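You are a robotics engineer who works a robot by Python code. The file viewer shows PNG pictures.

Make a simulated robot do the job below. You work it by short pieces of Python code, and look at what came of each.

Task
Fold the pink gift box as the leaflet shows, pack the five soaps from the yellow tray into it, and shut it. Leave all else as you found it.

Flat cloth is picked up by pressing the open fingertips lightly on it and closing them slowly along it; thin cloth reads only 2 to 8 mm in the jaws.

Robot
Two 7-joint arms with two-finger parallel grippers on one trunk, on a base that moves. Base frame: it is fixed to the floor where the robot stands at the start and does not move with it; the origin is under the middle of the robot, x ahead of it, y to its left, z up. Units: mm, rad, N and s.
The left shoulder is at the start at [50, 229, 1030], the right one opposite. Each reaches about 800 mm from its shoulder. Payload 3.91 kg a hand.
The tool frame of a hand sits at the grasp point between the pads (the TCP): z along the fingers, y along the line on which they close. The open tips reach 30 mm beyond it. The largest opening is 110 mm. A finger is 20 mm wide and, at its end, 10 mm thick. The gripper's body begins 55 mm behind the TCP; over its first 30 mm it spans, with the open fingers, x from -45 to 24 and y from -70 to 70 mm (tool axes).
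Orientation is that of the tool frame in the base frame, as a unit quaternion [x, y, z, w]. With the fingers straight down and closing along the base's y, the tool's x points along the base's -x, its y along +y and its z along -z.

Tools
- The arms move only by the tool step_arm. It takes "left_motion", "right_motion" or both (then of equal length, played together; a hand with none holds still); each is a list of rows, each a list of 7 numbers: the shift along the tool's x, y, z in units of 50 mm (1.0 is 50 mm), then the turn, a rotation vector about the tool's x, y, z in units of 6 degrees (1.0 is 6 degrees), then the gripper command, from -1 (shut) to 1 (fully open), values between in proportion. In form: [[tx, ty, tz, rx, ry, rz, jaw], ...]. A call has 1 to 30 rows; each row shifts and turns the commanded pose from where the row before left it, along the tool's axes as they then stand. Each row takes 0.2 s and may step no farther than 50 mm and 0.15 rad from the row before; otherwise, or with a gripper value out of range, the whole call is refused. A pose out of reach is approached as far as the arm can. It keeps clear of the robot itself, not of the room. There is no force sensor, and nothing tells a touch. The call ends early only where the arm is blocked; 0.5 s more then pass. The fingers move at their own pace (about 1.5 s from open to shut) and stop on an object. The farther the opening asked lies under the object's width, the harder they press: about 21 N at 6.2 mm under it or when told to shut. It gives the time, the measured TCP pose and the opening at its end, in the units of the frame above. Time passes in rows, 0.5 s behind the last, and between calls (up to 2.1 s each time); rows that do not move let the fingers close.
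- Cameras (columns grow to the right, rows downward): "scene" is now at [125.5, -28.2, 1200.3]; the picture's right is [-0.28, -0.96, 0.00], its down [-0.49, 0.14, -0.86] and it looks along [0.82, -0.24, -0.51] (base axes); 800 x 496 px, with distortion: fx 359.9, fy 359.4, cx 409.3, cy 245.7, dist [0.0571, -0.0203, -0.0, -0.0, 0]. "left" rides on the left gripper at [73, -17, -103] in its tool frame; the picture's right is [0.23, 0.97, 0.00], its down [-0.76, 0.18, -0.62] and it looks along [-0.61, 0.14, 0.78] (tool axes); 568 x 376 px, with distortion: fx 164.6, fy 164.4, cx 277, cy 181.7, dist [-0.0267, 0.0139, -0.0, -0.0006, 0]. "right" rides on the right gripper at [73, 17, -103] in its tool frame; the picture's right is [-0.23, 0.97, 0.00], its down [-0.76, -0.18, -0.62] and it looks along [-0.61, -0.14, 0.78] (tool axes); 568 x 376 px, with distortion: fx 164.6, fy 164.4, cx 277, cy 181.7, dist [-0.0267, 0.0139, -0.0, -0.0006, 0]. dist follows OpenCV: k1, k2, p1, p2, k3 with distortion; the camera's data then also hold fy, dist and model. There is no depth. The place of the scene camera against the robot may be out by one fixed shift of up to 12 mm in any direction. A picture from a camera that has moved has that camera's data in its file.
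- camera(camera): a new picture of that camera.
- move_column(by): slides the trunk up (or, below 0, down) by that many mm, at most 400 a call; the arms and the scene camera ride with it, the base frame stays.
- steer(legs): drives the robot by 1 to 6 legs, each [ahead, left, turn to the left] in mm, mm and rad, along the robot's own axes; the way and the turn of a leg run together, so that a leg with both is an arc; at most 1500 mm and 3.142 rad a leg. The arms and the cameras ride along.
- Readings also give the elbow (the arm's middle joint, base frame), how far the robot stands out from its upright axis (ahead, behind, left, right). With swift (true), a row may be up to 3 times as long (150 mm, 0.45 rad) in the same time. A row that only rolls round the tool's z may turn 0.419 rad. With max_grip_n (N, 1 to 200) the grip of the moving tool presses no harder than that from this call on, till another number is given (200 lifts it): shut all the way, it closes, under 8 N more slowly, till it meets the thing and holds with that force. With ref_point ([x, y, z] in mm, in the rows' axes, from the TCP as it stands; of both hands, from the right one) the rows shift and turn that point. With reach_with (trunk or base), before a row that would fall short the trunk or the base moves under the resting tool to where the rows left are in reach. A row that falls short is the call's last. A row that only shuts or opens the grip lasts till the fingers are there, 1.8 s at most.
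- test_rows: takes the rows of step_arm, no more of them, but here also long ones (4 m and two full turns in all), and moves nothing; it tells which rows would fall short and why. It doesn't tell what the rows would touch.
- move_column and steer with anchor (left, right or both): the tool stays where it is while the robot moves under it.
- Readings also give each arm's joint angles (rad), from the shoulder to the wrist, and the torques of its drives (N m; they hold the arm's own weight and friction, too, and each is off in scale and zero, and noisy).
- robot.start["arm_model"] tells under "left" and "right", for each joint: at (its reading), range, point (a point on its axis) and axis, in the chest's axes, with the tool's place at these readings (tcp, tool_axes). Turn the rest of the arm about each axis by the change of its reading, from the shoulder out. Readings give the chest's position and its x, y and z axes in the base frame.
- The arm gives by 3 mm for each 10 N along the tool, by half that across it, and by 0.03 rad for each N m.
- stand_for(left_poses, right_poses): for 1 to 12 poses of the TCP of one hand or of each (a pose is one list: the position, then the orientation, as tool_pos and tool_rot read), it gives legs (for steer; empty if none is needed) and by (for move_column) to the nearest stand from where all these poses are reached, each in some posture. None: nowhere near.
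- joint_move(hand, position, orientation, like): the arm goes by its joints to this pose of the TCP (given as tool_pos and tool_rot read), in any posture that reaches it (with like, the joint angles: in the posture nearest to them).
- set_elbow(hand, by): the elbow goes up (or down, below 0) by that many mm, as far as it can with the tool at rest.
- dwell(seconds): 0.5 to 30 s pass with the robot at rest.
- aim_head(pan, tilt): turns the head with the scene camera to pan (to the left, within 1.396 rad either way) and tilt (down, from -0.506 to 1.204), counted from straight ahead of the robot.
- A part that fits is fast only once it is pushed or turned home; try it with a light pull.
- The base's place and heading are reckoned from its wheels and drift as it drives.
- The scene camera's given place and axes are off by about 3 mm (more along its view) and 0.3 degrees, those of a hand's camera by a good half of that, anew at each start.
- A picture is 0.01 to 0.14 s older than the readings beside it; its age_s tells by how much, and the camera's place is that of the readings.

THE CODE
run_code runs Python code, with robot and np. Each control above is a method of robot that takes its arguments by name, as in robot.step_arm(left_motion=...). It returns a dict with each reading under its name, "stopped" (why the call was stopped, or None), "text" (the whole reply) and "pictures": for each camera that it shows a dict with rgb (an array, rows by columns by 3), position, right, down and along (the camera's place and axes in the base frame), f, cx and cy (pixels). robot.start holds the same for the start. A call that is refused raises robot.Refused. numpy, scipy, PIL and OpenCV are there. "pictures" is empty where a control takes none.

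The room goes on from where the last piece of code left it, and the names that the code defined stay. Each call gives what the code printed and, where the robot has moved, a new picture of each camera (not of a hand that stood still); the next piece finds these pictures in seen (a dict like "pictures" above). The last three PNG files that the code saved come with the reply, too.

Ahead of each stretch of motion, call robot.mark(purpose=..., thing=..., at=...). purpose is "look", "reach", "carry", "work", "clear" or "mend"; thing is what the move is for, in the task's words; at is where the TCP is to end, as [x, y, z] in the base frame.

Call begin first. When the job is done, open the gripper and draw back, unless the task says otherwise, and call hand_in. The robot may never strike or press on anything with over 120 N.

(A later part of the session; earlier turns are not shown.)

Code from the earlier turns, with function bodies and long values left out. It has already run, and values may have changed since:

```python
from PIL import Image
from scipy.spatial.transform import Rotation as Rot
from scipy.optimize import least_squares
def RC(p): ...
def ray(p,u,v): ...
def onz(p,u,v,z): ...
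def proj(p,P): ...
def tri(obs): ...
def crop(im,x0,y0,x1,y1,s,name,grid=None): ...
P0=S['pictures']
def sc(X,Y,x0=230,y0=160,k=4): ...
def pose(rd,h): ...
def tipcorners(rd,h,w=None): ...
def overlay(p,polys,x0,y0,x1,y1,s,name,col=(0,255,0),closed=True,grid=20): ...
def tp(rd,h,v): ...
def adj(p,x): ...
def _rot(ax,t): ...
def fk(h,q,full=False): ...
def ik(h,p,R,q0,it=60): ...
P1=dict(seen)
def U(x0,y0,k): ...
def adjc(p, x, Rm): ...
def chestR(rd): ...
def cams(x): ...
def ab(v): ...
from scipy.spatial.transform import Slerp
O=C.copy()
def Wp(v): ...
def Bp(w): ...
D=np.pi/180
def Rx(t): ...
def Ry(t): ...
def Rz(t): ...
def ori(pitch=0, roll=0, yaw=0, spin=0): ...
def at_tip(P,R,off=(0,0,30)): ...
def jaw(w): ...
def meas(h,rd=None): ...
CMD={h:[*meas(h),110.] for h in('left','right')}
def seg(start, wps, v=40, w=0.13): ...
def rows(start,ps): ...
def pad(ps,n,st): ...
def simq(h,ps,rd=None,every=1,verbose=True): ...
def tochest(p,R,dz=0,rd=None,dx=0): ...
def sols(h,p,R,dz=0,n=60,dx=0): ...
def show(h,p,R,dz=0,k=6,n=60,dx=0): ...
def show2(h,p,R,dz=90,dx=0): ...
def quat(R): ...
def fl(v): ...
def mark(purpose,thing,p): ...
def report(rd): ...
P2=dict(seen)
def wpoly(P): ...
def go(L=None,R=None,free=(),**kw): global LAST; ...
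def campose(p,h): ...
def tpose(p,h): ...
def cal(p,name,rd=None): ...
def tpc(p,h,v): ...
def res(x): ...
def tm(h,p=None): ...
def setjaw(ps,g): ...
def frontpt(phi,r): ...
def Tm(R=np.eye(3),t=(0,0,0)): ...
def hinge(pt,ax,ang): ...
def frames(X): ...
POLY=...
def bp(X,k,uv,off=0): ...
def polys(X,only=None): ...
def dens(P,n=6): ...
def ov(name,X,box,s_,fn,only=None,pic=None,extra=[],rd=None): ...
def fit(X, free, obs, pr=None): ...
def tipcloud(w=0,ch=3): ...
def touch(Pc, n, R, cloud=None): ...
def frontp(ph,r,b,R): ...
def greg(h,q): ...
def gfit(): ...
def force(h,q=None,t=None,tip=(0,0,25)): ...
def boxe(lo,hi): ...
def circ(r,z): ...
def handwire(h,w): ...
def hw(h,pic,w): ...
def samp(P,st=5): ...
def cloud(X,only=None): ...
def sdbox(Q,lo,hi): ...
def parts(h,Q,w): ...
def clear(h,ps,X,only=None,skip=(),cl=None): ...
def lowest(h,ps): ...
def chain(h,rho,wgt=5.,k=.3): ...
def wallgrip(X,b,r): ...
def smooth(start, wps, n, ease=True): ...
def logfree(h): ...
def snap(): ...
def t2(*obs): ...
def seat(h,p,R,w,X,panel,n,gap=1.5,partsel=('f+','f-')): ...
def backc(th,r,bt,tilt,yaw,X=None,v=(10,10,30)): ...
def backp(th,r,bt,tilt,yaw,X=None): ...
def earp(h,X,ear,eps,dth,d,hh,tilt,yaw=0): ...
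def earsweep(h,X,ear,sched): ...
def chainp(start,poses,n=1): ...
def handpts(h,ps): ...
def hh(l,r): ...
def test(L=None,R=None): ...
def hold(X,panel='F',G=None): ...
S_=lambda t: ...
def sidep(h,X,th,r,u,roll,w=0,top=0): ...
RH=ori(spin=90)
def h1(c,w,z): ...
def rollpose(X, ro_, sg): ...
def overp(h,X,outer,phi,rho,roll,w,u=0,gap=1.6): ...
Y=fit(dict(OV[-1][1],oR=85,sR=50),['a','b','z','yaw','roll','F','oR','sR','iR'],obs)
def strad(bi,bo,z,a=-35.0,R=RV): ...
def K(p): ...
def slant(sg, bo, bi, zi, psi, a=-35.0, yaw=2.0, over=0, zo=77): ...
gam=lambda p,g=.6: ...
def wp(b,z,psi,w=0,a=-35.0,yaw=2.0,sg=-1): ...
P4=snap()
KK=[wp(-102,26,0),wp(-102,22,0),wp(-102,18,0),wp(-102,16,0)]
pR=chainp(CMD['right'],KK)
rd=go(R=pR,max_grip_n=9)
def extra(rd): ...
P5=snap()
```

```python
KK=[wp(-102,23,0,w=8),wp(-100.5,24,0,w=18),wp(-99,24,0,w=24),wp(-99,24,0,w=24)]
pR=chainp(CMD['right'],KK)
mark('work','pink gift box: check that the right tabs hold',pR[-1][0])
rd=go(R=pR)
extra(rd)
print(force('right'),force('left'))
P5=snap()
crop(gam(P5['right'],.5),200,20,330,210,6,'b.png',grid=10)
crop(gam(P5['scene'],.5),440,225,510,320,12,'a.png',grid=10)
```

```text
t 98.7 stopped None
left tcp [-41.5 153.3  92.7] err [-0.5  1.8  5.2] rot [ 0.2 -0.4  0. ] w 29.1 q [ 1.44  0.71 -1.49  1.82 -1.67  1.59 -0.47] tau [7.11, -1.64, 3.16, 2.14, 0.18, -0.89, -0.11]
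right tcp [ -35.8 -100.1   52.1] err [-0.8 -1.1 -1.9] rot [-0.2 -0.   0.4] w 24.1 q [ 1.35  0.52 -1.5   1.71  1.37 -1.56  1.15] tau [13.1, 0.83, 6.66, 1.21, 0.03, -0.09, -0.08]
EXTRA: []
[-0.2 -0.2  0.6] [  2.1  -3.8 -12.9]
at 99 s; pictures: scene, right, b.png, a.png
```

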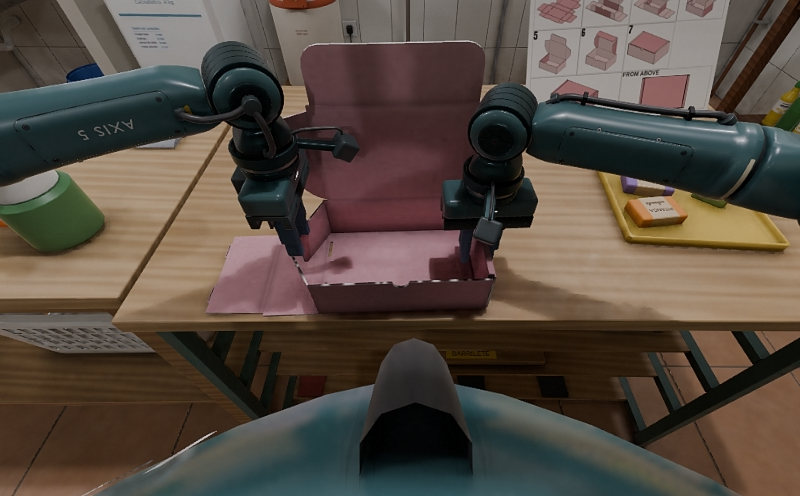

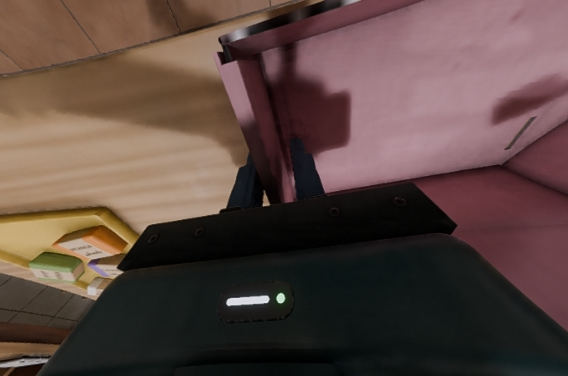

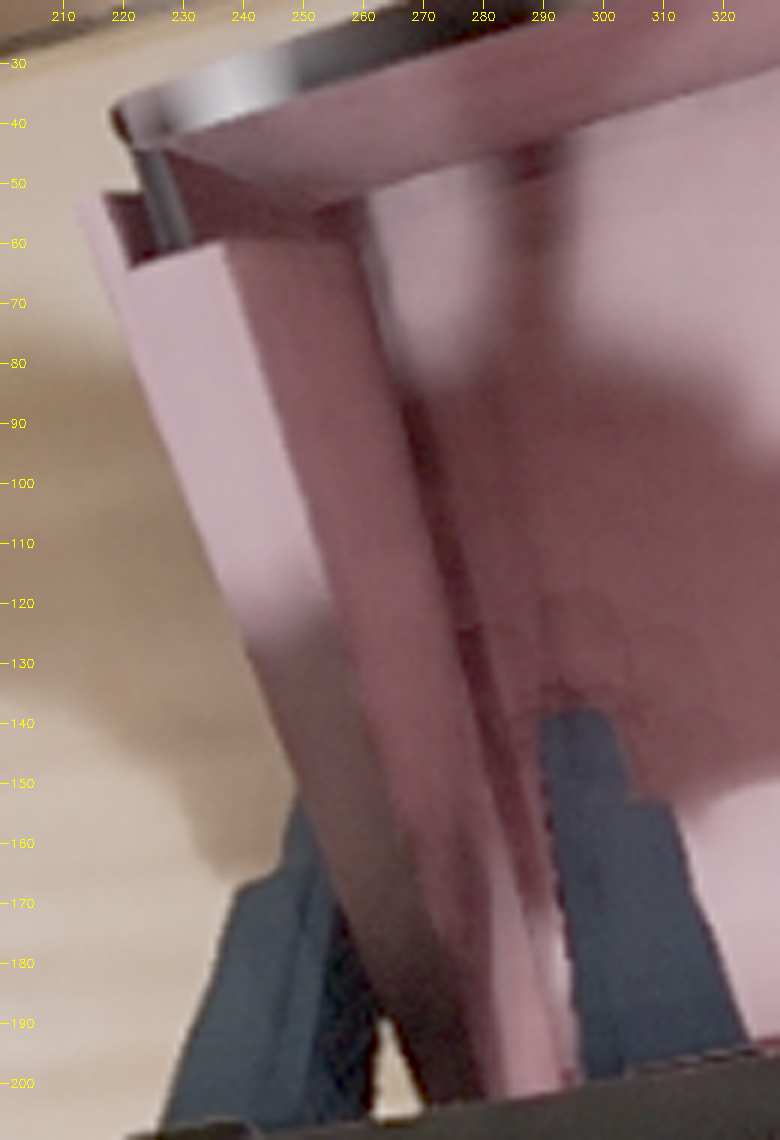

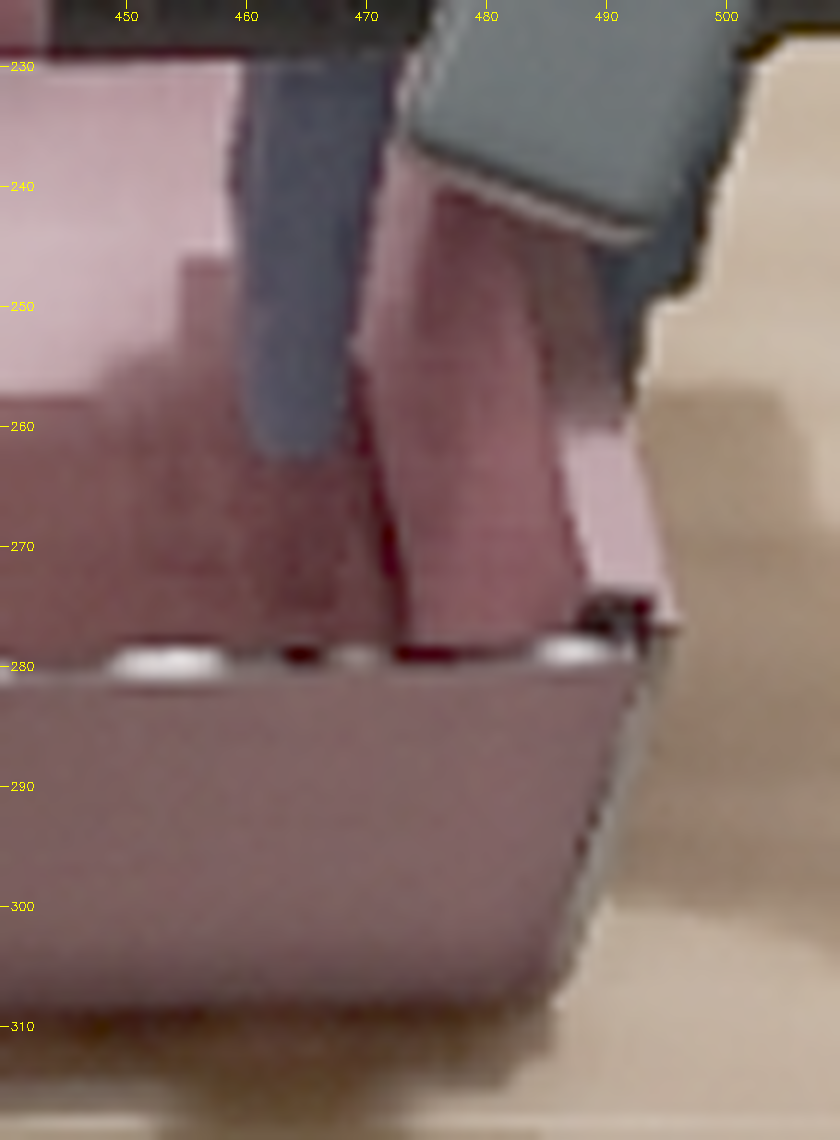

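```python
def desc(ps):
    p,R,w=ps; z=R[:,2]; return (np.round(p+30*z,1).tolist(),'roll',round(np.degrees(np.arctan2(z[1],-z[2])),1),'w',round(w,1))
for nm in ['OV','PA','SW','S','S_','sched','keys','Rg','Rin','R9','R8','ss','sl','sl2']:
    v=globals()[nm]
    try:
        if isinstance(v,(list,tuple)):
            print(nm,len(v))
            for e in v[:24]:
                try: print('   ',desc(e))
                except Exception:
                    try: print('   ',desc(e[0]),{k:round(e[1][k]) for k in('oR','sR','iR')})
                    except Exception: print('   ',str(e)[:120])
        else: print(nm,type(v))
    except Exception as ex: print(nm,ex)
Image.fromarray(gam(P5['scene'],.8)[20:340,190:540]).resize((1400,1280),Image.BICUBIC).save('a.png')
```

```text
OV 8
    ([-36.9, -97.3, 146.7], 'roll', np.float64(31.0), 'w', 0) {'oR': 88, 'sR': 5, 'iR': 5}
    ([-37.3, -81.5, 144.2], 'roll', np.float64(27.0), 'w', 7) {'oR': 92, 'sR': 9, 'iR': 9}
    ([-37.6, -70.1, 136.8], 'roll', np.float64(22.0), 'w', 15) {'oR': 94, 'sR': 15, 'iR': 15}
    ([-37.7, -65.8, 125.2], 'roll', np.float64(17.0), 'w', 24) {'oR': 94, 'sR': 22, 'iR': 22}
    ([-37.6, -66.3, 114.3], 'roll', np.float64(12.0), 'w', 33) {'oR': 93, 'sR': 28, 'iR': 28}
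    ([-37.6, -70.0, 102.2], 'roll', np.float64(8.0), 'w', 42) {'oR': 92, 'sR': 34, 'iR': 34}
    ([-37.4, -74.9, 90.1], 'roll', np.float64(4.0), 'w', 50) {'oR': 91, 'sR': 40, 'iR': 40}
    ([-37.3, -81.1, 80.2], 'roll', np.float64(0.0), 'w', 57) {'oR': 90, 'sR': 46, 'iR': 46}
PA <class 'dict'>
SW 9
    ([-65.0, -224.7, 38.8], 'roll', np.float64(62.0), 'w', 0) {'oR': 24, 'sR': 2, 'iR': 0}
    ([-65.0, -213.3, 62.1], 'roll', np.float64(61.0), 'w', 0) {'oR': 34, 'sR': 2, 'iR': 0}
    ([-65.0, -197.5, 82.9], 'roll', np.float64(58.0), 'w', 0) {'oR': 45, 'sR': 2, 'iR': 0}
    ([-65.0, -179.3, 99.0], 'roll', np.float64(55.0), 'w', 0) {'oR': 56, 'sR': 2, 'iR': 0}
    ([-65.0, -158.4, 111.2], 'roll', np.float64(52.0), 'w', 0) {'oR': 67, 'sR': 2, 'iR': 0}
    ([-65.0, -134.9, 120.1], 'roll', np.float64(49.0), 'w', 0) {'oR': 78, 'sR': 2, 'iR': 0}
    ([-65.0, -112.6, 124.0], 'roll', np.float64(46.0), 'w', 0) {'oR': 88, 'sR': 2, 'iR': 0}
    ([-65.0, -93.3, 124.0], 'roll', np.float64(44.0), 'w', 0) {'oR': 97, 'sR': 2, 'iR': 0}
    ([-65.0, -78.1, 121.9], 'roll', np.float64(42.0), 'w', 0) {'oR': 104, 'sR': 2, 'iR': 0}
S <class 'dict'>
S_ <class 'function'>
sched 7
    (130, 55, 105, 26, -13)
    (119, 55, 105, 21, -16)
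    (105, 55, 105, 18, -18)
    (90, 54, 105, 18, -18)
    (76, 52, 105, 19, -18)
    (64, 50, 106, 21, -16)
    (54, 48, 110, 24, -14)
keys 16
    rin_f
    rin_b
    sfr
    sfl
    sbl
    lin_f
    lin_b
    sp1
    sp2
    sp3
    ear1
    ear2
    fwr
    nr
    nl
    earbl
Rg <class 'numpy.ndarray'>
Rin 3
    ([-65.0, -270.3, 29.7], 'roll', np.float64(62.0), 'w', 0.0)
    ([-65.0, -249.7, 28.3], 'roll', np.float64(62.0), 'w', 0.0)
    ([-65.0, -229.0, 27.0], 'roll', np.float64(62.0), 'w', 0.0)
R9 <class 'dict'>
R8 <class 'dict'>
ss 18
    (np.float64(1.0088838443622012), array([ 1.567,  0.58 , -1.516,  2.301,  1.433, -1.578,  1.371]))
    (np.float64(1.2530489968574257), array([ 1.812,  0.568, -1.75 ,  2.301,  1.518, -1.367,  1.392]))
    (np.float64(1.5552571606521182), array([ 1.32 ,  0.544, -1.28 ,  2.301,  1.338, -1.793,  1.331]))
    (np.float64(1.5789640850884117), array([ 1.311,  0.542, -1.272,  2.301,  1.334, -1.8  ,  1.329]))
    (np.float64(1.75188054254086), array([ 1.253,  0.525, -1.216,  2.301,  1.308, -1.853,  1.315]))
    (np.float64(1.89182939256675), array([ 1.207,  0.509, -1.172,  2.301,  1.287, -1.896,  1.302]))
    (np.float64(1.9347170422370537), array([ 1.192,  0.503, -1.159,  2.301,  1.28 , -1.909,  1.298]))
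    (np.float64(2.969010525752228), array([ 2.265,  0.397, -2.179,  2.301,  1.713, -0.92 ,  1.37 ]))
    (np.float64(3.669310561764914), array([ 2.407,  0.291, -2.31 ,  2.301,  1.816, -0.748,  1.324]))
    (np.float64(4.102707362737576), array([ 2.481,  0.221, -2.378,  2.301,  1.893, -0.648,  1.28 ]))
    (np.float64(4.583185682436865), array([ 2.552,  0.143, -2.441,  2.301,  1.994, -0.549,  1.211]))
    (np.float64(5.185400102389718), array([ 2.623,  0.053, -2.504,  2.3  ,  2.147, -0.445,  1.091]))
    (np.float64(5.532056406750289), array([ 2.657,  0.006, -2.533,  2.3  ,  2.25 , -0.396,  1.006]))
    (np.float64(5.549704011372765), array([ 2.659,  0.003, -2.534,  2.3  ,  2.256, -0.394,  1.001]))
    (np.float64(10.058352864186535), array([ 1.348,  0.551, -1.307,  2.3  , -1.792,  1.767, -1.805]))
    (np.float64(10.347666896792962), array([ 1.271,  0.53 , -1.234,  2.3  , -1.825,  1.836, -1.822]))
    (np.float64(10.706884578402802), array([ 1.181,  0.499, -1.149,  2.3  , -1.868,  1.92 , -1.847]))
    (np.float64(10.902746308114889), array([ 1.134,  0.479, -1.104,  2.3  , -1.893,  1.965, -1.863]))
sl <class 'scipy.spatial.transform._rotation.Slerp'>
sl2 <class 'scipy.spatial.transform._rotation.Slerp'>
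at 99 s; pictures: a.png
```

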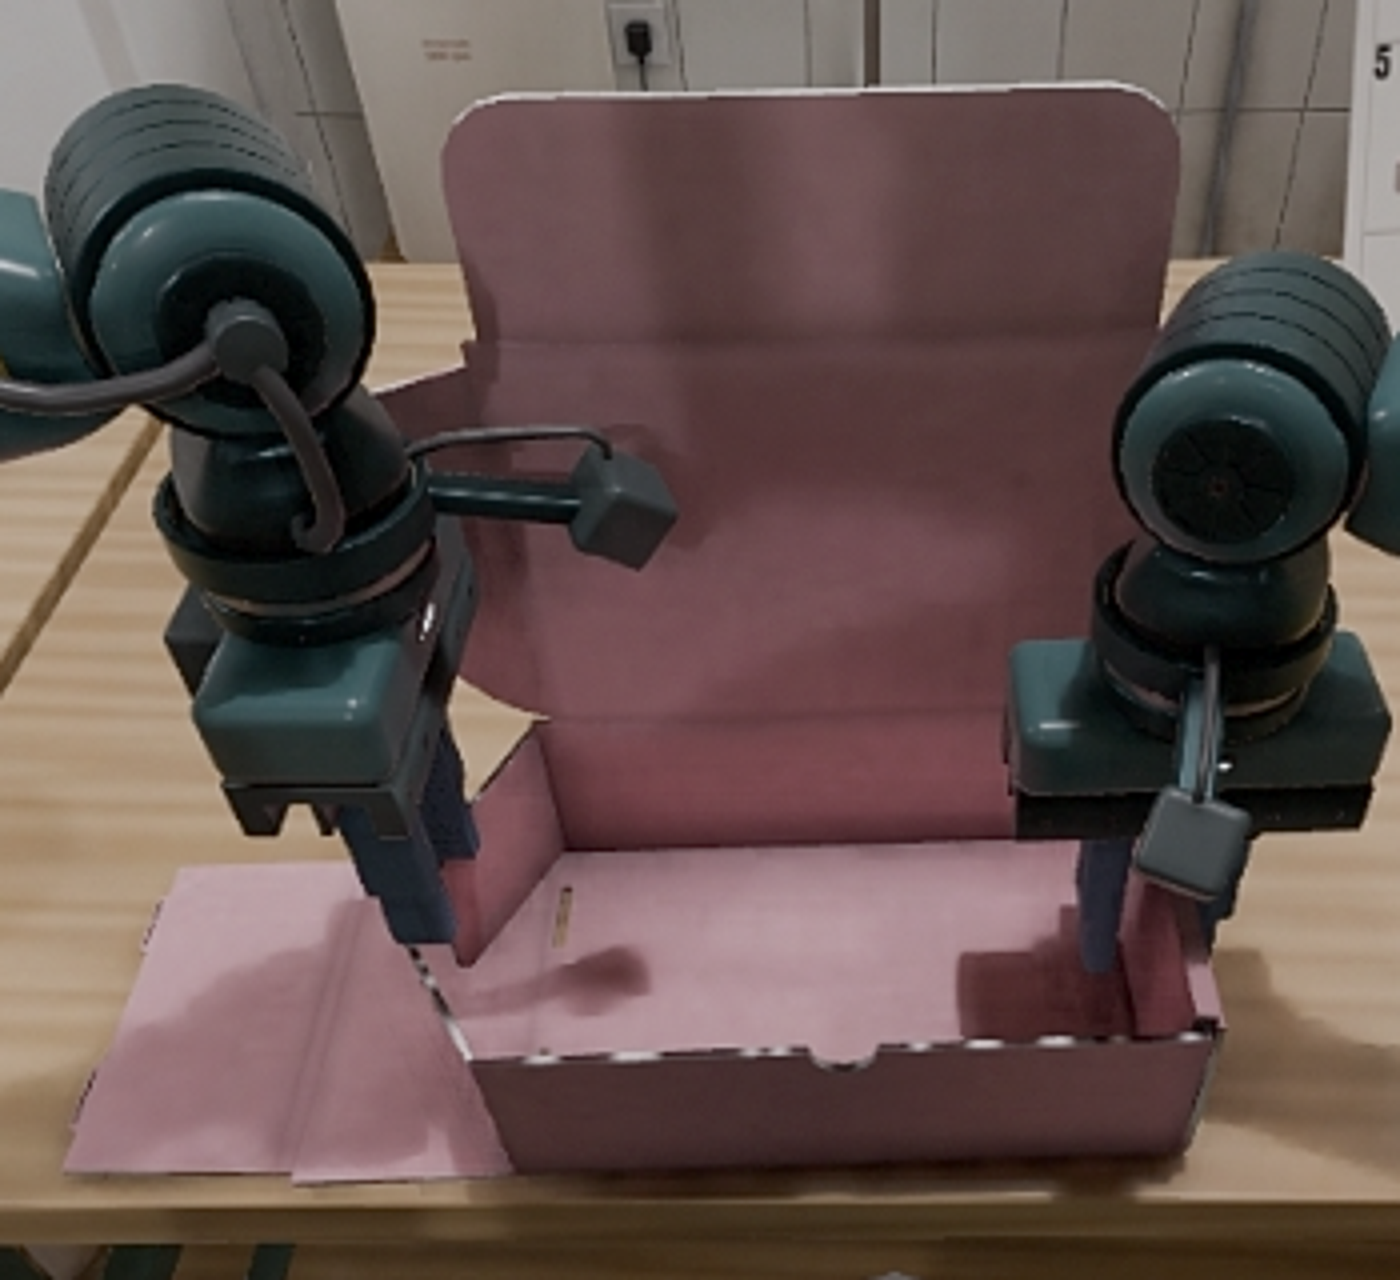

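```python
for k in POLY: print(k,np.round(POLY[k],1).tolist())
cS=cal(P5['scene'],'scene'); u_=U(190,20,4)
obs=[(cS,'F',(-149.5,115.5),u_(468,1060)),(cS,'F',(-149.5,-115.5),u_(1208,1035)),(cS,'base',(-77.5,117),u_(513,1166)),
(cS,'iL',(-72,269),u_(63,1170)),(cS,'iL',(72,269),u_(177,868)),(cS,'base',(76,114.5),u_(565,850)),(cS,'lid',(150,108),u_(548,717)),(cS,'lid',(298,108),u_(465,342))]
Y3=fit(dict(Y,oR=89,sR=91,iR=90,roll=0,z=2),['a','b','yaw','F','B','lid'],obs)
ov('scene',Y3,(190,20,540,340),4,'a.png',pic=P5['scene'])
```

```text
base [[-77.5, -117.5], [-77.5, 117.5], [77.5, 117.5], [77.5, -117.5]]
F [[-77.5, -116.0], [-149.6, -116.0], [-149.6, -11.0], [-139.0, 0.0], [-149.6, 11.0], [-149.6, 116.0], [-77.5, 116.0]]
B [[77.5, -115.5], [150.0, -115.5], [150.0, 115.5], [77.5, 115.5]]
lid [[150, -108], [298, -108], [298, 108], [150, 108]]
tk [[298, -102], [346, -102], [357, -98], [361, -87], [361, 87], [357, 98], [346, 102], [298, 102]]
eFL [[-79.0, 115.5], [-80.0, 188.0], [-131.0, 188.0], [-144.5, 163.0], [-147.5, 115.5]]
eBL [[79.0, 115.5], [80.0, 188.0], [131.0, 188.0], [144.5, 163.0], [147.5, 115.5]]
oL [[-76.5, 117.5], [-76.5, 191.5], [76.5, 191.5], [76.5, 117.5]]
sL [[-73.0, 191.5], [-73.0, 197.5], [73.0, 197.5], [73.0, 191.5]]
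iL [[-73.0, 197.5], [-71.0, 269.0], [71.0, 269.0], [73.0, 197.5]]
fL [[151, 108], [156, 124], [167, 141], [188, 160], [215, 171], [268, 171], [294, 108]]
eFR [[-79.0, -115.5], [-80.0, -188.0], [-131.0, -188.0], [-144.5, -163.0], [-147.5, -115.5]]
eBR [[79.0, -115.5], [80.0, -188.0], [131.0, -188.0], [144.5, -163.0], [147.5, -115.5]]
oR [[-76.5, -117.5], [-76.5, -191.5], [76.5, -191.5], [76.5, -117.5]]
sR [[-73.0, -191.5], [-73.0, -197.5], [73.0, -197.5], [73.0, -191.5]]
iR [[-73.0, -197.5], [-71.0, -269.0], [71.0, -269.0], [73.0, -197.5]]
fR [[151, -108], [156, -124], [167, -141], [188, -160], [215, -171], [268, -171], [294, -108]]
{'a': np.float64(-32.5), 'b': np.float64(12.2), 'yaw': np.float64(2.4), 'F': np.float64(86.1), 'B': np.float64(92.0), 'lid': np.float64(-2.6)} res [-0.1 -0.1  1.3 -0.2 -0.8  0.4 -0.3  0.6  1.1 -0.7 -0.3 -0.7  0.2  0.1 -1.  -0.3]
at 99 s; pictures: a.png
```

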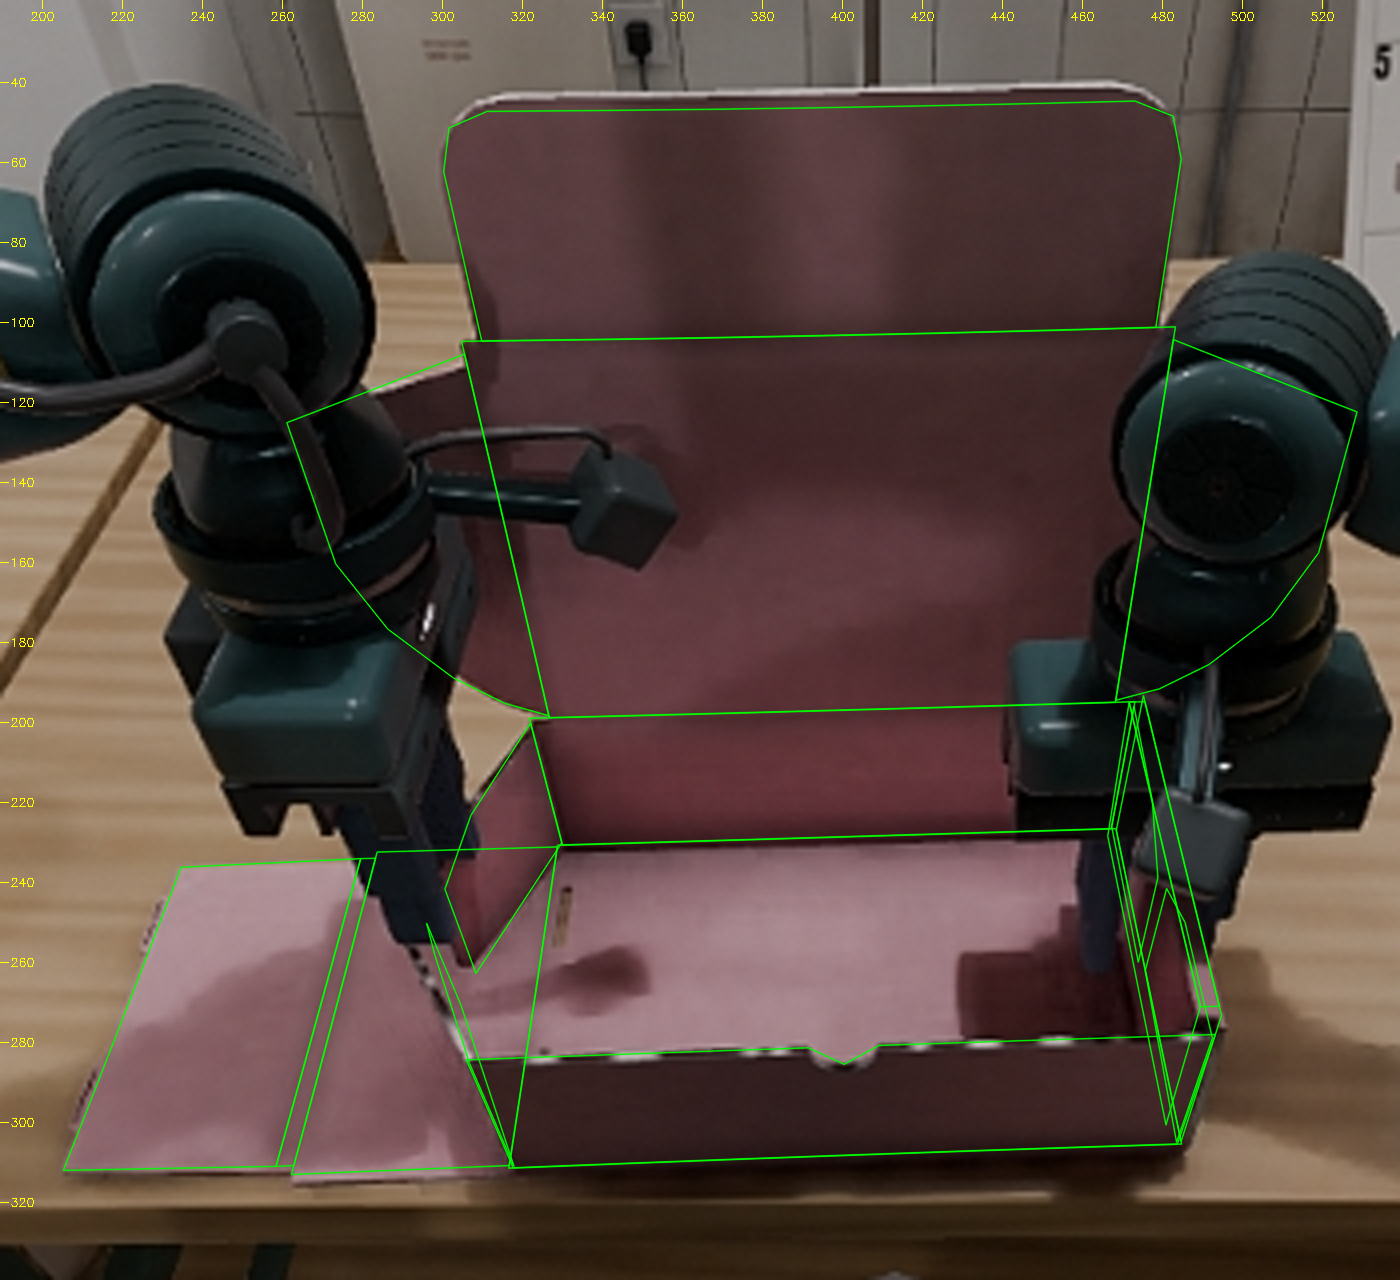

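```python
cS=cal(P5['scene'],'scene')
crop(gam(P5['scene'],.8),0,100,240,340,5,'a.png',grid=20)
print('table edge',[Bp(onz(cS,u,v,O[2])).round(1) for u,v in [(470,319.3),(240,321.5)]])
for k,v in [('P0',P0),('P1',P1),('P2',P2)]:
    print(k,type(v), list(v)[:4] if isinstance(v,dict) else None)
Image.fromarray(robot.start['pictures']['scene']['rgb']).save('b.png')
```

```text
table edge [array([-125.9,  -85.5,    0. ]), array([-128.4,  227.7,    0. ])]
P0 <class 'dict'> ['scene', 'right', 'left']
P1 <class 'dict'> ['scene', 'right', 'left']
P2 <class 'dict'> ['scene', 'right', 'left']
at 99 s; pictures: a.png, b.png
```

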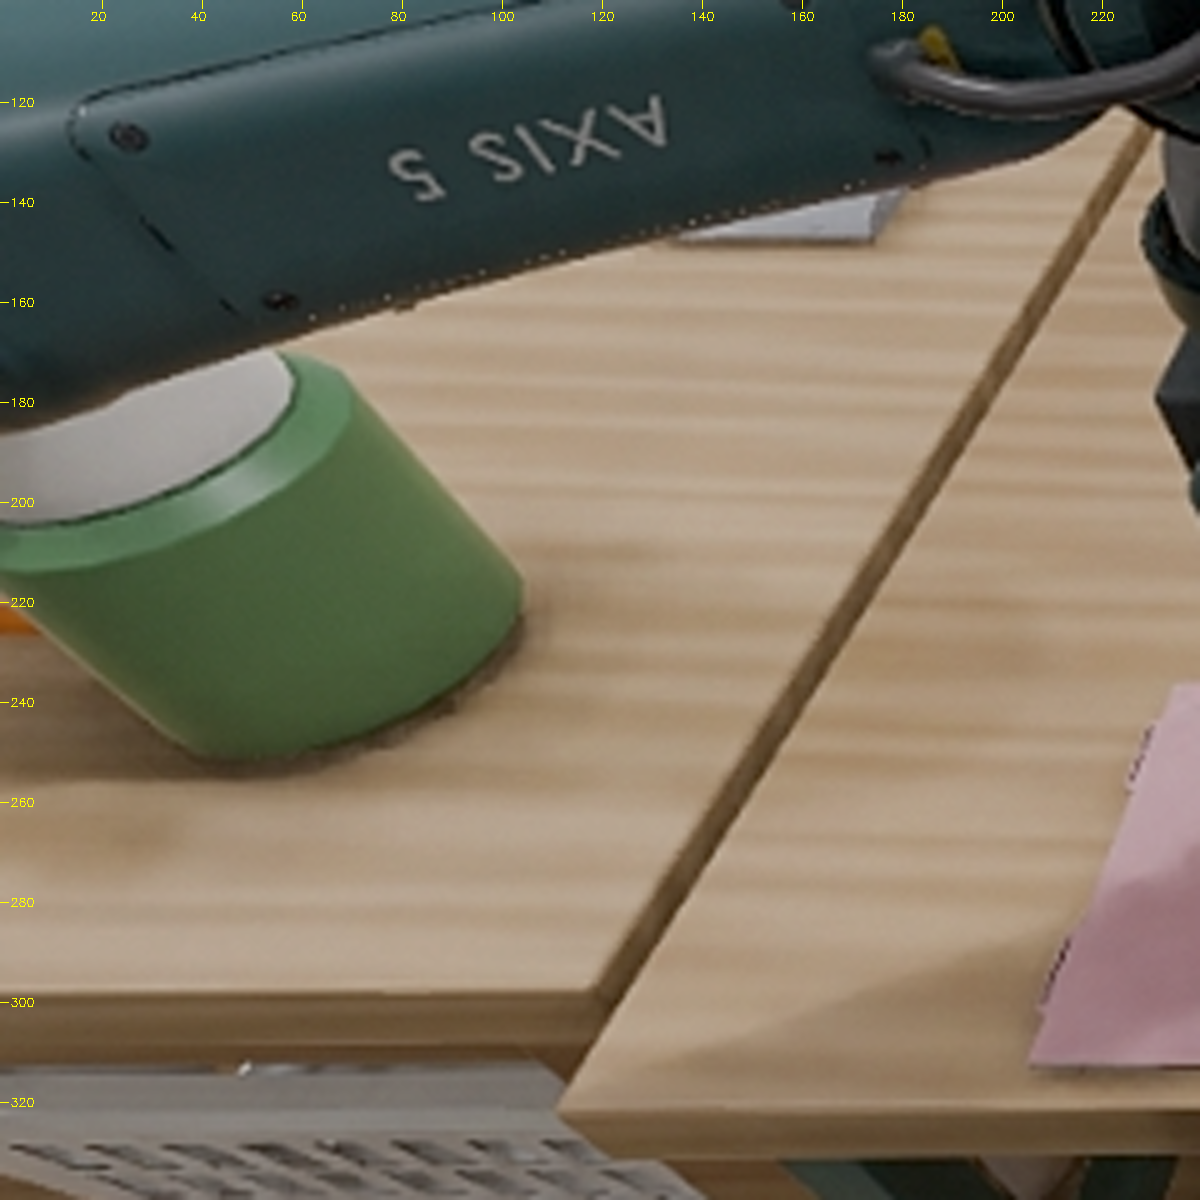

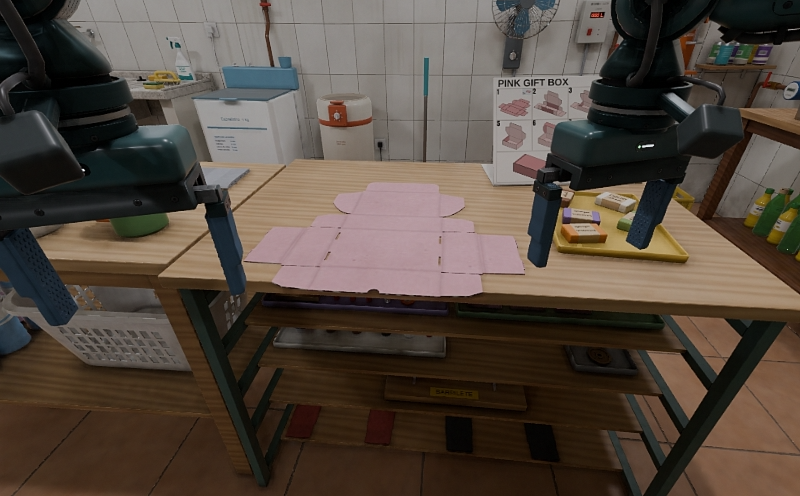

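```python
u_=U(0,100,5)
for zt in (0,12,20):
    pts_=np.array([Bp(onz(cS,*u_(x,y),O[2]+zt)) for x,y in [(205,758),(270,757),(350,742),(440,700),(500,650),(523,600)]])
    o_=least_squares(lambda x:np.hypot(pts_[:,0]-x[0],pts_[:,1]-x[1])-x[2],[50,560,60]); print(zt,o_.x.round(1),o_.fun.round(1), 'table2 corner',Bp(onz(cS,*u_(598,990),O[2]+zt)).round(0))
print('corner table1',Bp(onz(cS,*u_(557,1108),O[2])).round(0))
Image.fromarray(P2['scene']['rgb']).resize((1600,992),Image.BICUBIC).save('a.png')
```

```text
0 [ 45.8 557.3  49.7] [ 0.7 -1.   0.1  0.3  0.3 -0.3] table2 corner [-89. 407.   0.]
12 [ 34.3 542.   48.3] [ 0.7 -1.   0.1  0.3  0.3 -0.3] table2 corner [-97. 396.  12.]
20 [ 26.6 531.8  47.4] [ 0.6 -1.   0.1  0.3  0.3 -0.3] table2 corner [-102.  388.   20.]
corner table1 [-126.  398.    0.]
at 99 s; pictures: a.png
```

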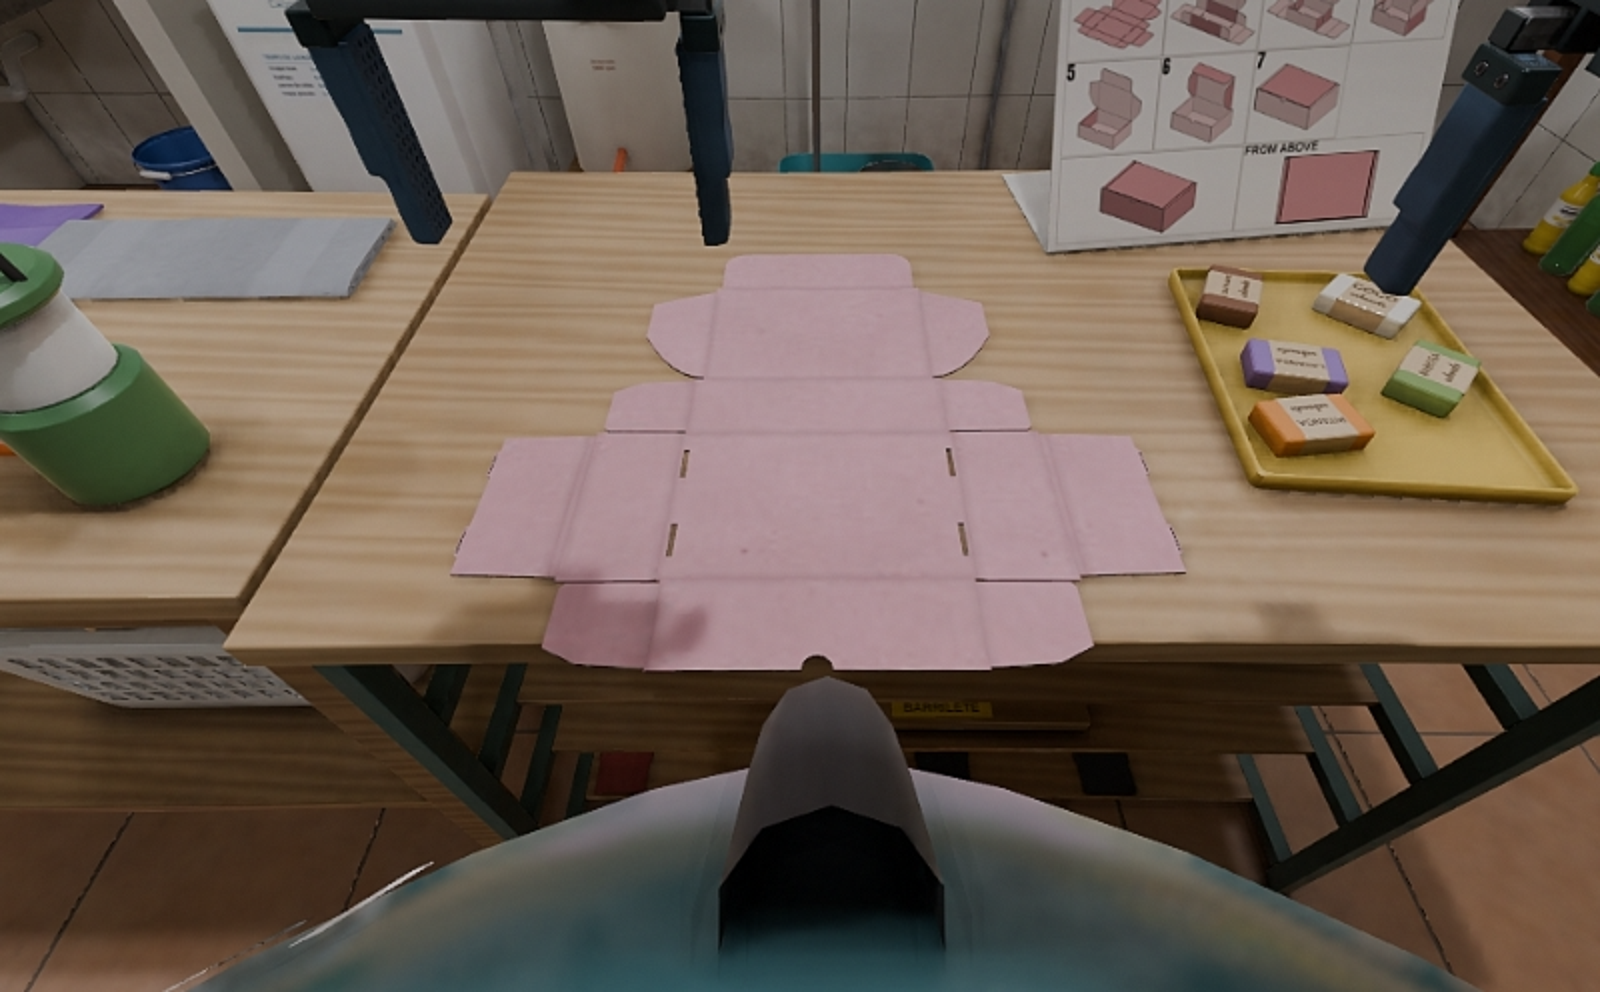

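```python
XB=dict(Y3,a=-34.0,B=90,lid=-1,yaw=2.3)
def rotabout(ps,pt,Rm):
    p,R,w=ps; pt=np.array(pt,float); return (pt+Rm@(p-pt),Rm@R,w)
def lpanel(X,th,phi,rho,w,u=-10,swing=15):
    # left hand holding the end of the left inner wall: fingers along the panel, tips rho from its hinge
    Xe=dict(X,oL=th,sL=phi/2,iL=phi/2); T=frames(Xe)['iL']
    R=ori(roll=-(90-th-phi),yaw=X['yaw'])@Ry(swing)
    return (at_tip((T@[u,197.5+rho,0,1])[:3],R),R,w),Xe
for sw in (15,-15):
    g,Xe=lpanel(XB,0.5,34.5,50,32,swing=sw); print(sw,(g[0]+g[1]@[0,0,30]).round(1),'wrist',(g[0]+g[1]@[0,0,-190]).round(),lowest('left',g))
```

```text
15 [-53.6 249.7  33.2] wrist [ -4. 426. 155.] {'body': 30, 'cam': 115, 'wrist': 103, 'tip': np.float64(12.0)}
-15 [-53.6 249.7  33.2] wrist [-117.  421.  155.] {'body': 30, 'cam': 91, 'wrist': 103, 'tip': np.float64(12.0)}
at 99 s; pictures: none, as the robot has not moved
```

```python
SWG=-15
GL,XG=lpanel(XB,0.5,34.5,50,32,swing=SWG)
ey_=Rz(XB['yaw'])@[0,1,0]
preL=(GL[0]+ey_*42,GL[1],32)
RmidL=Slerp([0,1],Rot.from_matrix([RH,GL[1]]))
wL=[(at_tip([-42,153,97],RH),RH,31),(at_tip([-48,215,108],RmidL(.35).as_matrix()),RmidL(.35).as_matrix(),31),(at_tip([-54,288,72],RmidL(.85).as_matrix()),RmidL(.85).as_matrix(),31),(preL[0],preL[1],31)]
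pL=chainp(CMD['left'],[(at_tip([-41,152,72],RH),RH,31),wL[0]]); pL=pL+smooth(pL[-1],wL[1:],14)
pin0=wp(-102.5,24,0,w=0,a=-35,yaw=2.3)
axis=Rz(2.3)@[1,0,0]; piv=np.array([-35,-107.,0])
tiltR=lambda t:rotabout(pin0,piv,Rot.from_rotvec(axis*t*D).as_matrix())
pRr=chainp(CMD['right'],[wp(-101.5,24,0,w=14,yaw=2.3),pin0,pin0,pin0,pin0]+[tiltR(t) for t in(1.5,4,6.5,8.3,9)])
print(len(pL),len(pRr))
for i,ps in enumerate(pL):
    t=[0,0,0,0,0,1.5,4,6.5,8.3,9][min(i,9)]*.8
    Xi=dict(XB,roll=t,z=2+117.5*np.sin(t*D))
    wr=ps[0]+ps[1]@[0,0,-190]
    print(i,desc(ps)[0],clear('left',ps,Xi)[:2],'flask',round(np.hypot(wr[0]-34,wr[1]-542)-105),lowest('left',ps)['body'])
test(pL,pRr); _=simq('left',pL,every=3)
```

```text
17 10
0 [-41.0, 152.0, 72.0] [(5.1, 'f+', 'eFL'), (7.3, 'f-', 'eBL')] flask 292 157
1 [-42.0, 153.0, 97.0] [(26.4, 'body', 'fL'), (26.6, 'body', 'lid')] flask 291 182
2 [-43.5, 166.3, 101.3] [(32.6, 'f+', 'eFL'), (36.4, 'body', 'fL')] flask 273 181
3 [-45.0, 180.2, 104.3] [(43.1, 'f+', 'eFL'), (44.2, 'body', 'fL')] flask 254 179
4 [-46.5, 194.4, 106.3] [(55.0, 'body', 'fL'), (55.2, 'f+', 'eFL')] flask 233 174
5 [-47.6, 208.7, 107.6] [(65.1, 'f-', 'eFL'), (65.3, 'f-', 'eBL')] flask 212 168
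6 [-48.4, 222.9, 108.0] [(71.2, 'f-', 'eFL'), (72.0, 'f-', 'eBL')] flask 190 161
7 [-49.4, 238.4, 105.8] [(57.3, 'f+', 'iL'), (73.4, 'f+', 'sL')] flask 168 151
8 [-50.6, 253.7, 100.9] [(39.6, 'f+', 'iL'), (64.8, 'f-', 'iL')] flask 147 138
9 [-51.7, 267.1, 94.3] [(28.3, 'f+', 'iL'), (54.4, 'f-', 'iL')] flask 128 124
10 [-52.7, 277.6, 86.7] [(21.5, 'f+', 'iL'), (46.8, 'f-', 'iL')] flask 112 110
11 [-53.5, 284.6, 78.8] [(19.7, 'f+', 'iL'), (39.7, 'f-', 'iL')] flask 99 96
12 [-54.0, 288.2, 71.4] [(17.8, 'f+', 'iL'), (32.4, 'f-', 'iL')] flask 90 83
13 [-54.4, 290.1, 61.3] [(18.0, 'f+', 'iL'), (22.1, 'f-', 'iL')] flask 82 67
14 [-54.8, 291.2, 50.0] [(10.9, 'f-', 'iL'), (23.8, 'f+', 'iL')] flask 76 52
15 [-55.1, 291.6, 40.4] [(2.2, 'f-', 'iL'), (31.1, 'f+', 'iL')] flask 71 39
16 [-55.2, 291.7, 33.2] [(-0.8, 'f-', 'iL'), (37.3, 'f+', 'iL')] flask 67 30
17 every row is in reach
0 [ 1.46  0.7  -1.48  1.81 -1.65  1.61 -0.47] 0.0 elbow [298. 414. -27.] wrist [450. 155. -17.]
3 [ 1.48  0.89 -1.41  1.97 -1.66  1.53 -0.68] 0.0 elbow [260. 457. -17.] wrist [419. 203.  12.]
6 [ 1.38  1.2  -1.35  2.11 -1.66  1.23 -1.18] 0.0 elbow [178. 511. -20.] wrist [380. 289.  -0.]
9 [ 1.23  1.46 -1.35  2.06 -1.38  0.86 -1.95] 0.001 elbow [103. 535. -14.] wrist [361. 382. -43.]
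12 [ 1.11  1.5  -1.39  1.89 -0.91  0.76 -2.77] 0.0 elbow [ 89. 537. -15.] wrist [363. 440. -94.]
15 [ 0.05  1.18 -0.18  1.75 -1.08  1.05 -2.97] 0.0 elbow [  76.  514. -120.] wrist [ 371.  464. -143.]
16 [ 0.02  1.01 -0.03  1.71 -1.23  1.21 -2.97] 0.0 elbow [  74.  491. -165.] wrist [ 373.  467. -154.]
at 99 s; pictures: scene
```

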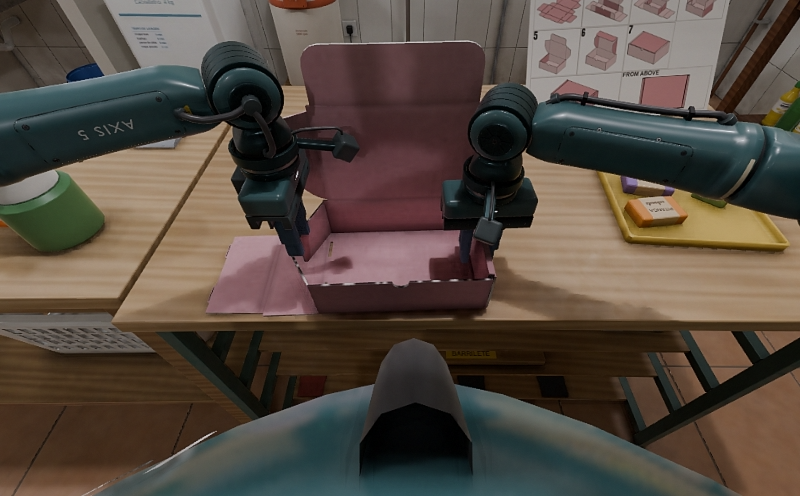

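```python
for SW_,u0 in ((0,-30),(-6,-22),(-10,-15)):
    GL,XG=lpanel(XB,0.5,34.5,50,32,swing=SW_,u=u0)
    preL=(GL[0]+ey_*50,GL[1],32)
    RmidL=Slerp([0,1],Rot.from_matrix([RH,GL[1]])); tp_=preL[0]+preL[1]@[0,0,30]
    wL=[(at_tip([-42,153,97],RH),RH,31),(at_tip([-52,220,106],RmidL(.35).as_matrix()),RmidL(.35).as_matrix(),31),(at_tip([tp_[0],294,70],RmidL(.85).as_matrix()),RmidL(.85).as_matrix(),31),(preL[0],preL[1],31)]
    pL=chainp(CMD['left'],[(at_tip([-41,152,72],RH),RH,31),wL[0]]); pL=pL+smooth(pL[-1],wL[1:],14)
    wr=preL[0]+preL[1]@[0,0,-190]
    print(SW_,u0,'wrist',wr.round(),'flask',round(np.hypot(wr[0]-34,wr[1]-542)-105))
    more=[lpanel(XB,th,ph,50,0,swing=SW_,u=u0)[0] for th,ph in((.5,34.5),(15,22),(30,12),(50,2),(70,-6),(82,-12))]
    o_=simq('left',pL+more,verbose=False)
    for q,e in o_[11:]: print('   ',q.round(2),round(e,3))
```

```text
0 -30 wrist [-83. 479. 159.] flask 28
    [ 1.13  1.45 -1.31  1.86 -0.98  1.02 -2.53] 0.0
    [ 1.1   1.45 -1.32  1.8  -0.88  1.04 -2.74] 0.0
    [ 1.07  1.43 -1.32  1.74 -0.8   1.07 -2.9 ] 0.0
    [ 0.53  1.34 -0.72  1.68 -0.89  1.19 -2.95] 0.001
    [ 0.29  1.18 -0.35  1.62 -1.04  1.35 -2.95] 0.0
    [ 0.23  1.02 -0.17  1.58 -1.18  1.5  -2.96] 0.001
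    [ 0.22  0.84  0.01  1.54 -1.34  1.68 -2.97] 0.0
    [ 0.22  0.78 -0.04  1.66 -1.39  1.61 -2.86] 0.0
    [ 0.25  0.8  -0.05  1.72 -1.4   1.62 -2.78] 0.0
    [ 0.33  0.83 -0.1   1.8  -1.44  1.64 -2.65] 0.0
    [ 0.52  0.83 -0.24  1.91 -1.54  1.7  -2.43] 0.0
    [ 0.76  0.76 -0.45  1.97 -1.66  1.84 -2.21] 0.0
    [ 0.87  0.68 -0.56  1.97 -1.72  1.92 -2.11] 0.0
-6 -22 wrist [-98. 477. 159.] flask 42
    [ 1.15  1.48 -1.34  1.91 -1.02  0.92 -2.49] 0.0
    [ 1.11  1.48 -1.35  1.85 -0.91  0.93 -2.71] 0.0
    [ 1.08  1.46 -1.35  1.79 -0.82  0.95 -2.89] 0.0
    [ 0.52  1.39 -0.75  1.73 -0.87  1.04 -2.96] 0.0
    [ 0.22  1.24 -0.35  1.68 -1.01  1.19 -2.96] 0.0
    [ 0.15  1.06 -0.14  1.64 -1.16  1.35 -2.96] 0.0
    [ 0.14  0.89  0.02  1.6  -1.31  1.53 -2.97] 0.0
    [ 0.15  0.84 -0.05  1.72 -1.37  1.45 -2.86] 0.0
    [ 0.19  0.87 -0.05  1.78 -1.38  1.46 -2.78] 0.0
    [ 0.27  0.9  -0.1   1.86 -1.43  1.48 -2.65] 0.0
    [ 0.48  0.91 -0.26  1.97 -1.56  1.56 -2.42] 0.0
    [ 0.76  0.82 -0.49  2.03 -1.7   1.72 -2.19] 0.0
    [ 0.87  0.74 -0.6   2.03 -1.77  1.82 -2.09] 0.0
-10 -15 wrist [-106.  475.  157.] flask 50
    [ 1.13  1.49 -1.36  1.89 -0.98  0.85 -2.61] 0.0
    [ 1.1   1.48 -1.37  1.83 -0.86  0.87 -2.82] 0.0
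    [ 0.52  1.42 -0.77  1.77 -0.87  0.94 -2.93] 0.0
    [ 0.16  1.25 -0.29  1.72 -1.03  1.11 -2.94] 0.0
    [ 0.1   1.07 -0.11  1.67 -1.17  1.27 -2.95] 0.001
    [ 0.1   0.91  0.02  1.64 -1.3   1.43 -2.97] 0.0
    [ 0.12  0.87 -0.05  1.75 -1.37  1.35 -2.85] 0.0
    [ 0.15  0.9  -0.06  1.81 -1.38  1.36 -2.77] 0.0
    [ 0.24  0.94 -0.11  1.89 -1.44  1.38 -2.64] 0.0
    [ 0.46  0.95 -0.28  2.   -1.58  1.46 -2.41] 0.0
    [ 0.75  0.86 -0.51  2.06 -1.74  1.65 -2.18] 0.0
    [ 0.87  0.76 -0.62  2.07 -1.82  1.76 -2.08] 0.0
at 99 s; pictures: none, as the robot has not moved
```

```python
SWG,UL=-6,-22
GL,XG=lpanel(XB,0.5,34.5,50,32,swing=SWG,u=UL)
preL=(GL[0]+ey_*50,GL[1],31)
RmidL=Slerp([0,1],Rot.from_matrix([RH,GL[1]])); tp_=preL[0]+preL[1]@[0,0,30]
wL=[(at_tip([-42,153,97],RH),RH,31),(at_tip([-52,220,106],RmidL(.35).as_matrix()),RmidL(.35).as_matrix(),31),(at_tip([tp_[0],294,70],RmidL(.85).as_matrix()),RmidL(.85).as_matrix(),31),preL]
pL=chainp(CMD['left'],[(at_tip([-41,152,58],RH),RH,31),(at_tip([-41,152,72],RH),RH,31),wL[0]]); pL=pL+smooth(pL[-1],wL[1:],15)
pRr=chainp(CMD['right'],[wp(-101.5,24,0,w=12,yaw=2.3),pin0,pin0,pin0,pin0,pin0,pin0]+[tiltR(t) for t in(1.5,4,6.5,8.3,9)])
if test(pL,pRr):
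    mark('reach','pink gift box: left side panel',preL[0])
    rd=go(L=pL,R=pRr,max_grip_n=200); extra(rd)
    print(force('right'),force('left'),rd['left_elbow'])
    crop(gam(seen['scene'],.8),130,20,560,350,3,'a.png',grid=20)
```

```text
19 every row is in reach
t 103.6 stopped None
left tcp [-73.1 324.2  49.2] err [-1.4  0.7 -1.1] rot [-0.3 -0.  -0.1] w 30.8 q [ 0.14  1.   -0.1   1.6  -1.19  1.42 -3.01] tau [7.16, 9.74, 5.26, 5.48, 0.98, -0.23, -0.05]
right tcp [ -34.1 -113.1   52.1] err [ 0.5 -2.1 -2. ] rot [-0.2 -0.3  0.1] w 9.1 q [ 1.29  0.63 -1.43  1.75  1.42 -1.45  1.06] tau [11.46, 0.47, 5.82, 0.76, 0.2, 0.0, -0.12]
EXTRA: []
[-0.4  0.4 -2.4] [ 0.3 -0.5  0.1] [556.2, 441.8, 945.1]
at 104 s; pictures: scene, right, left, a.png
```

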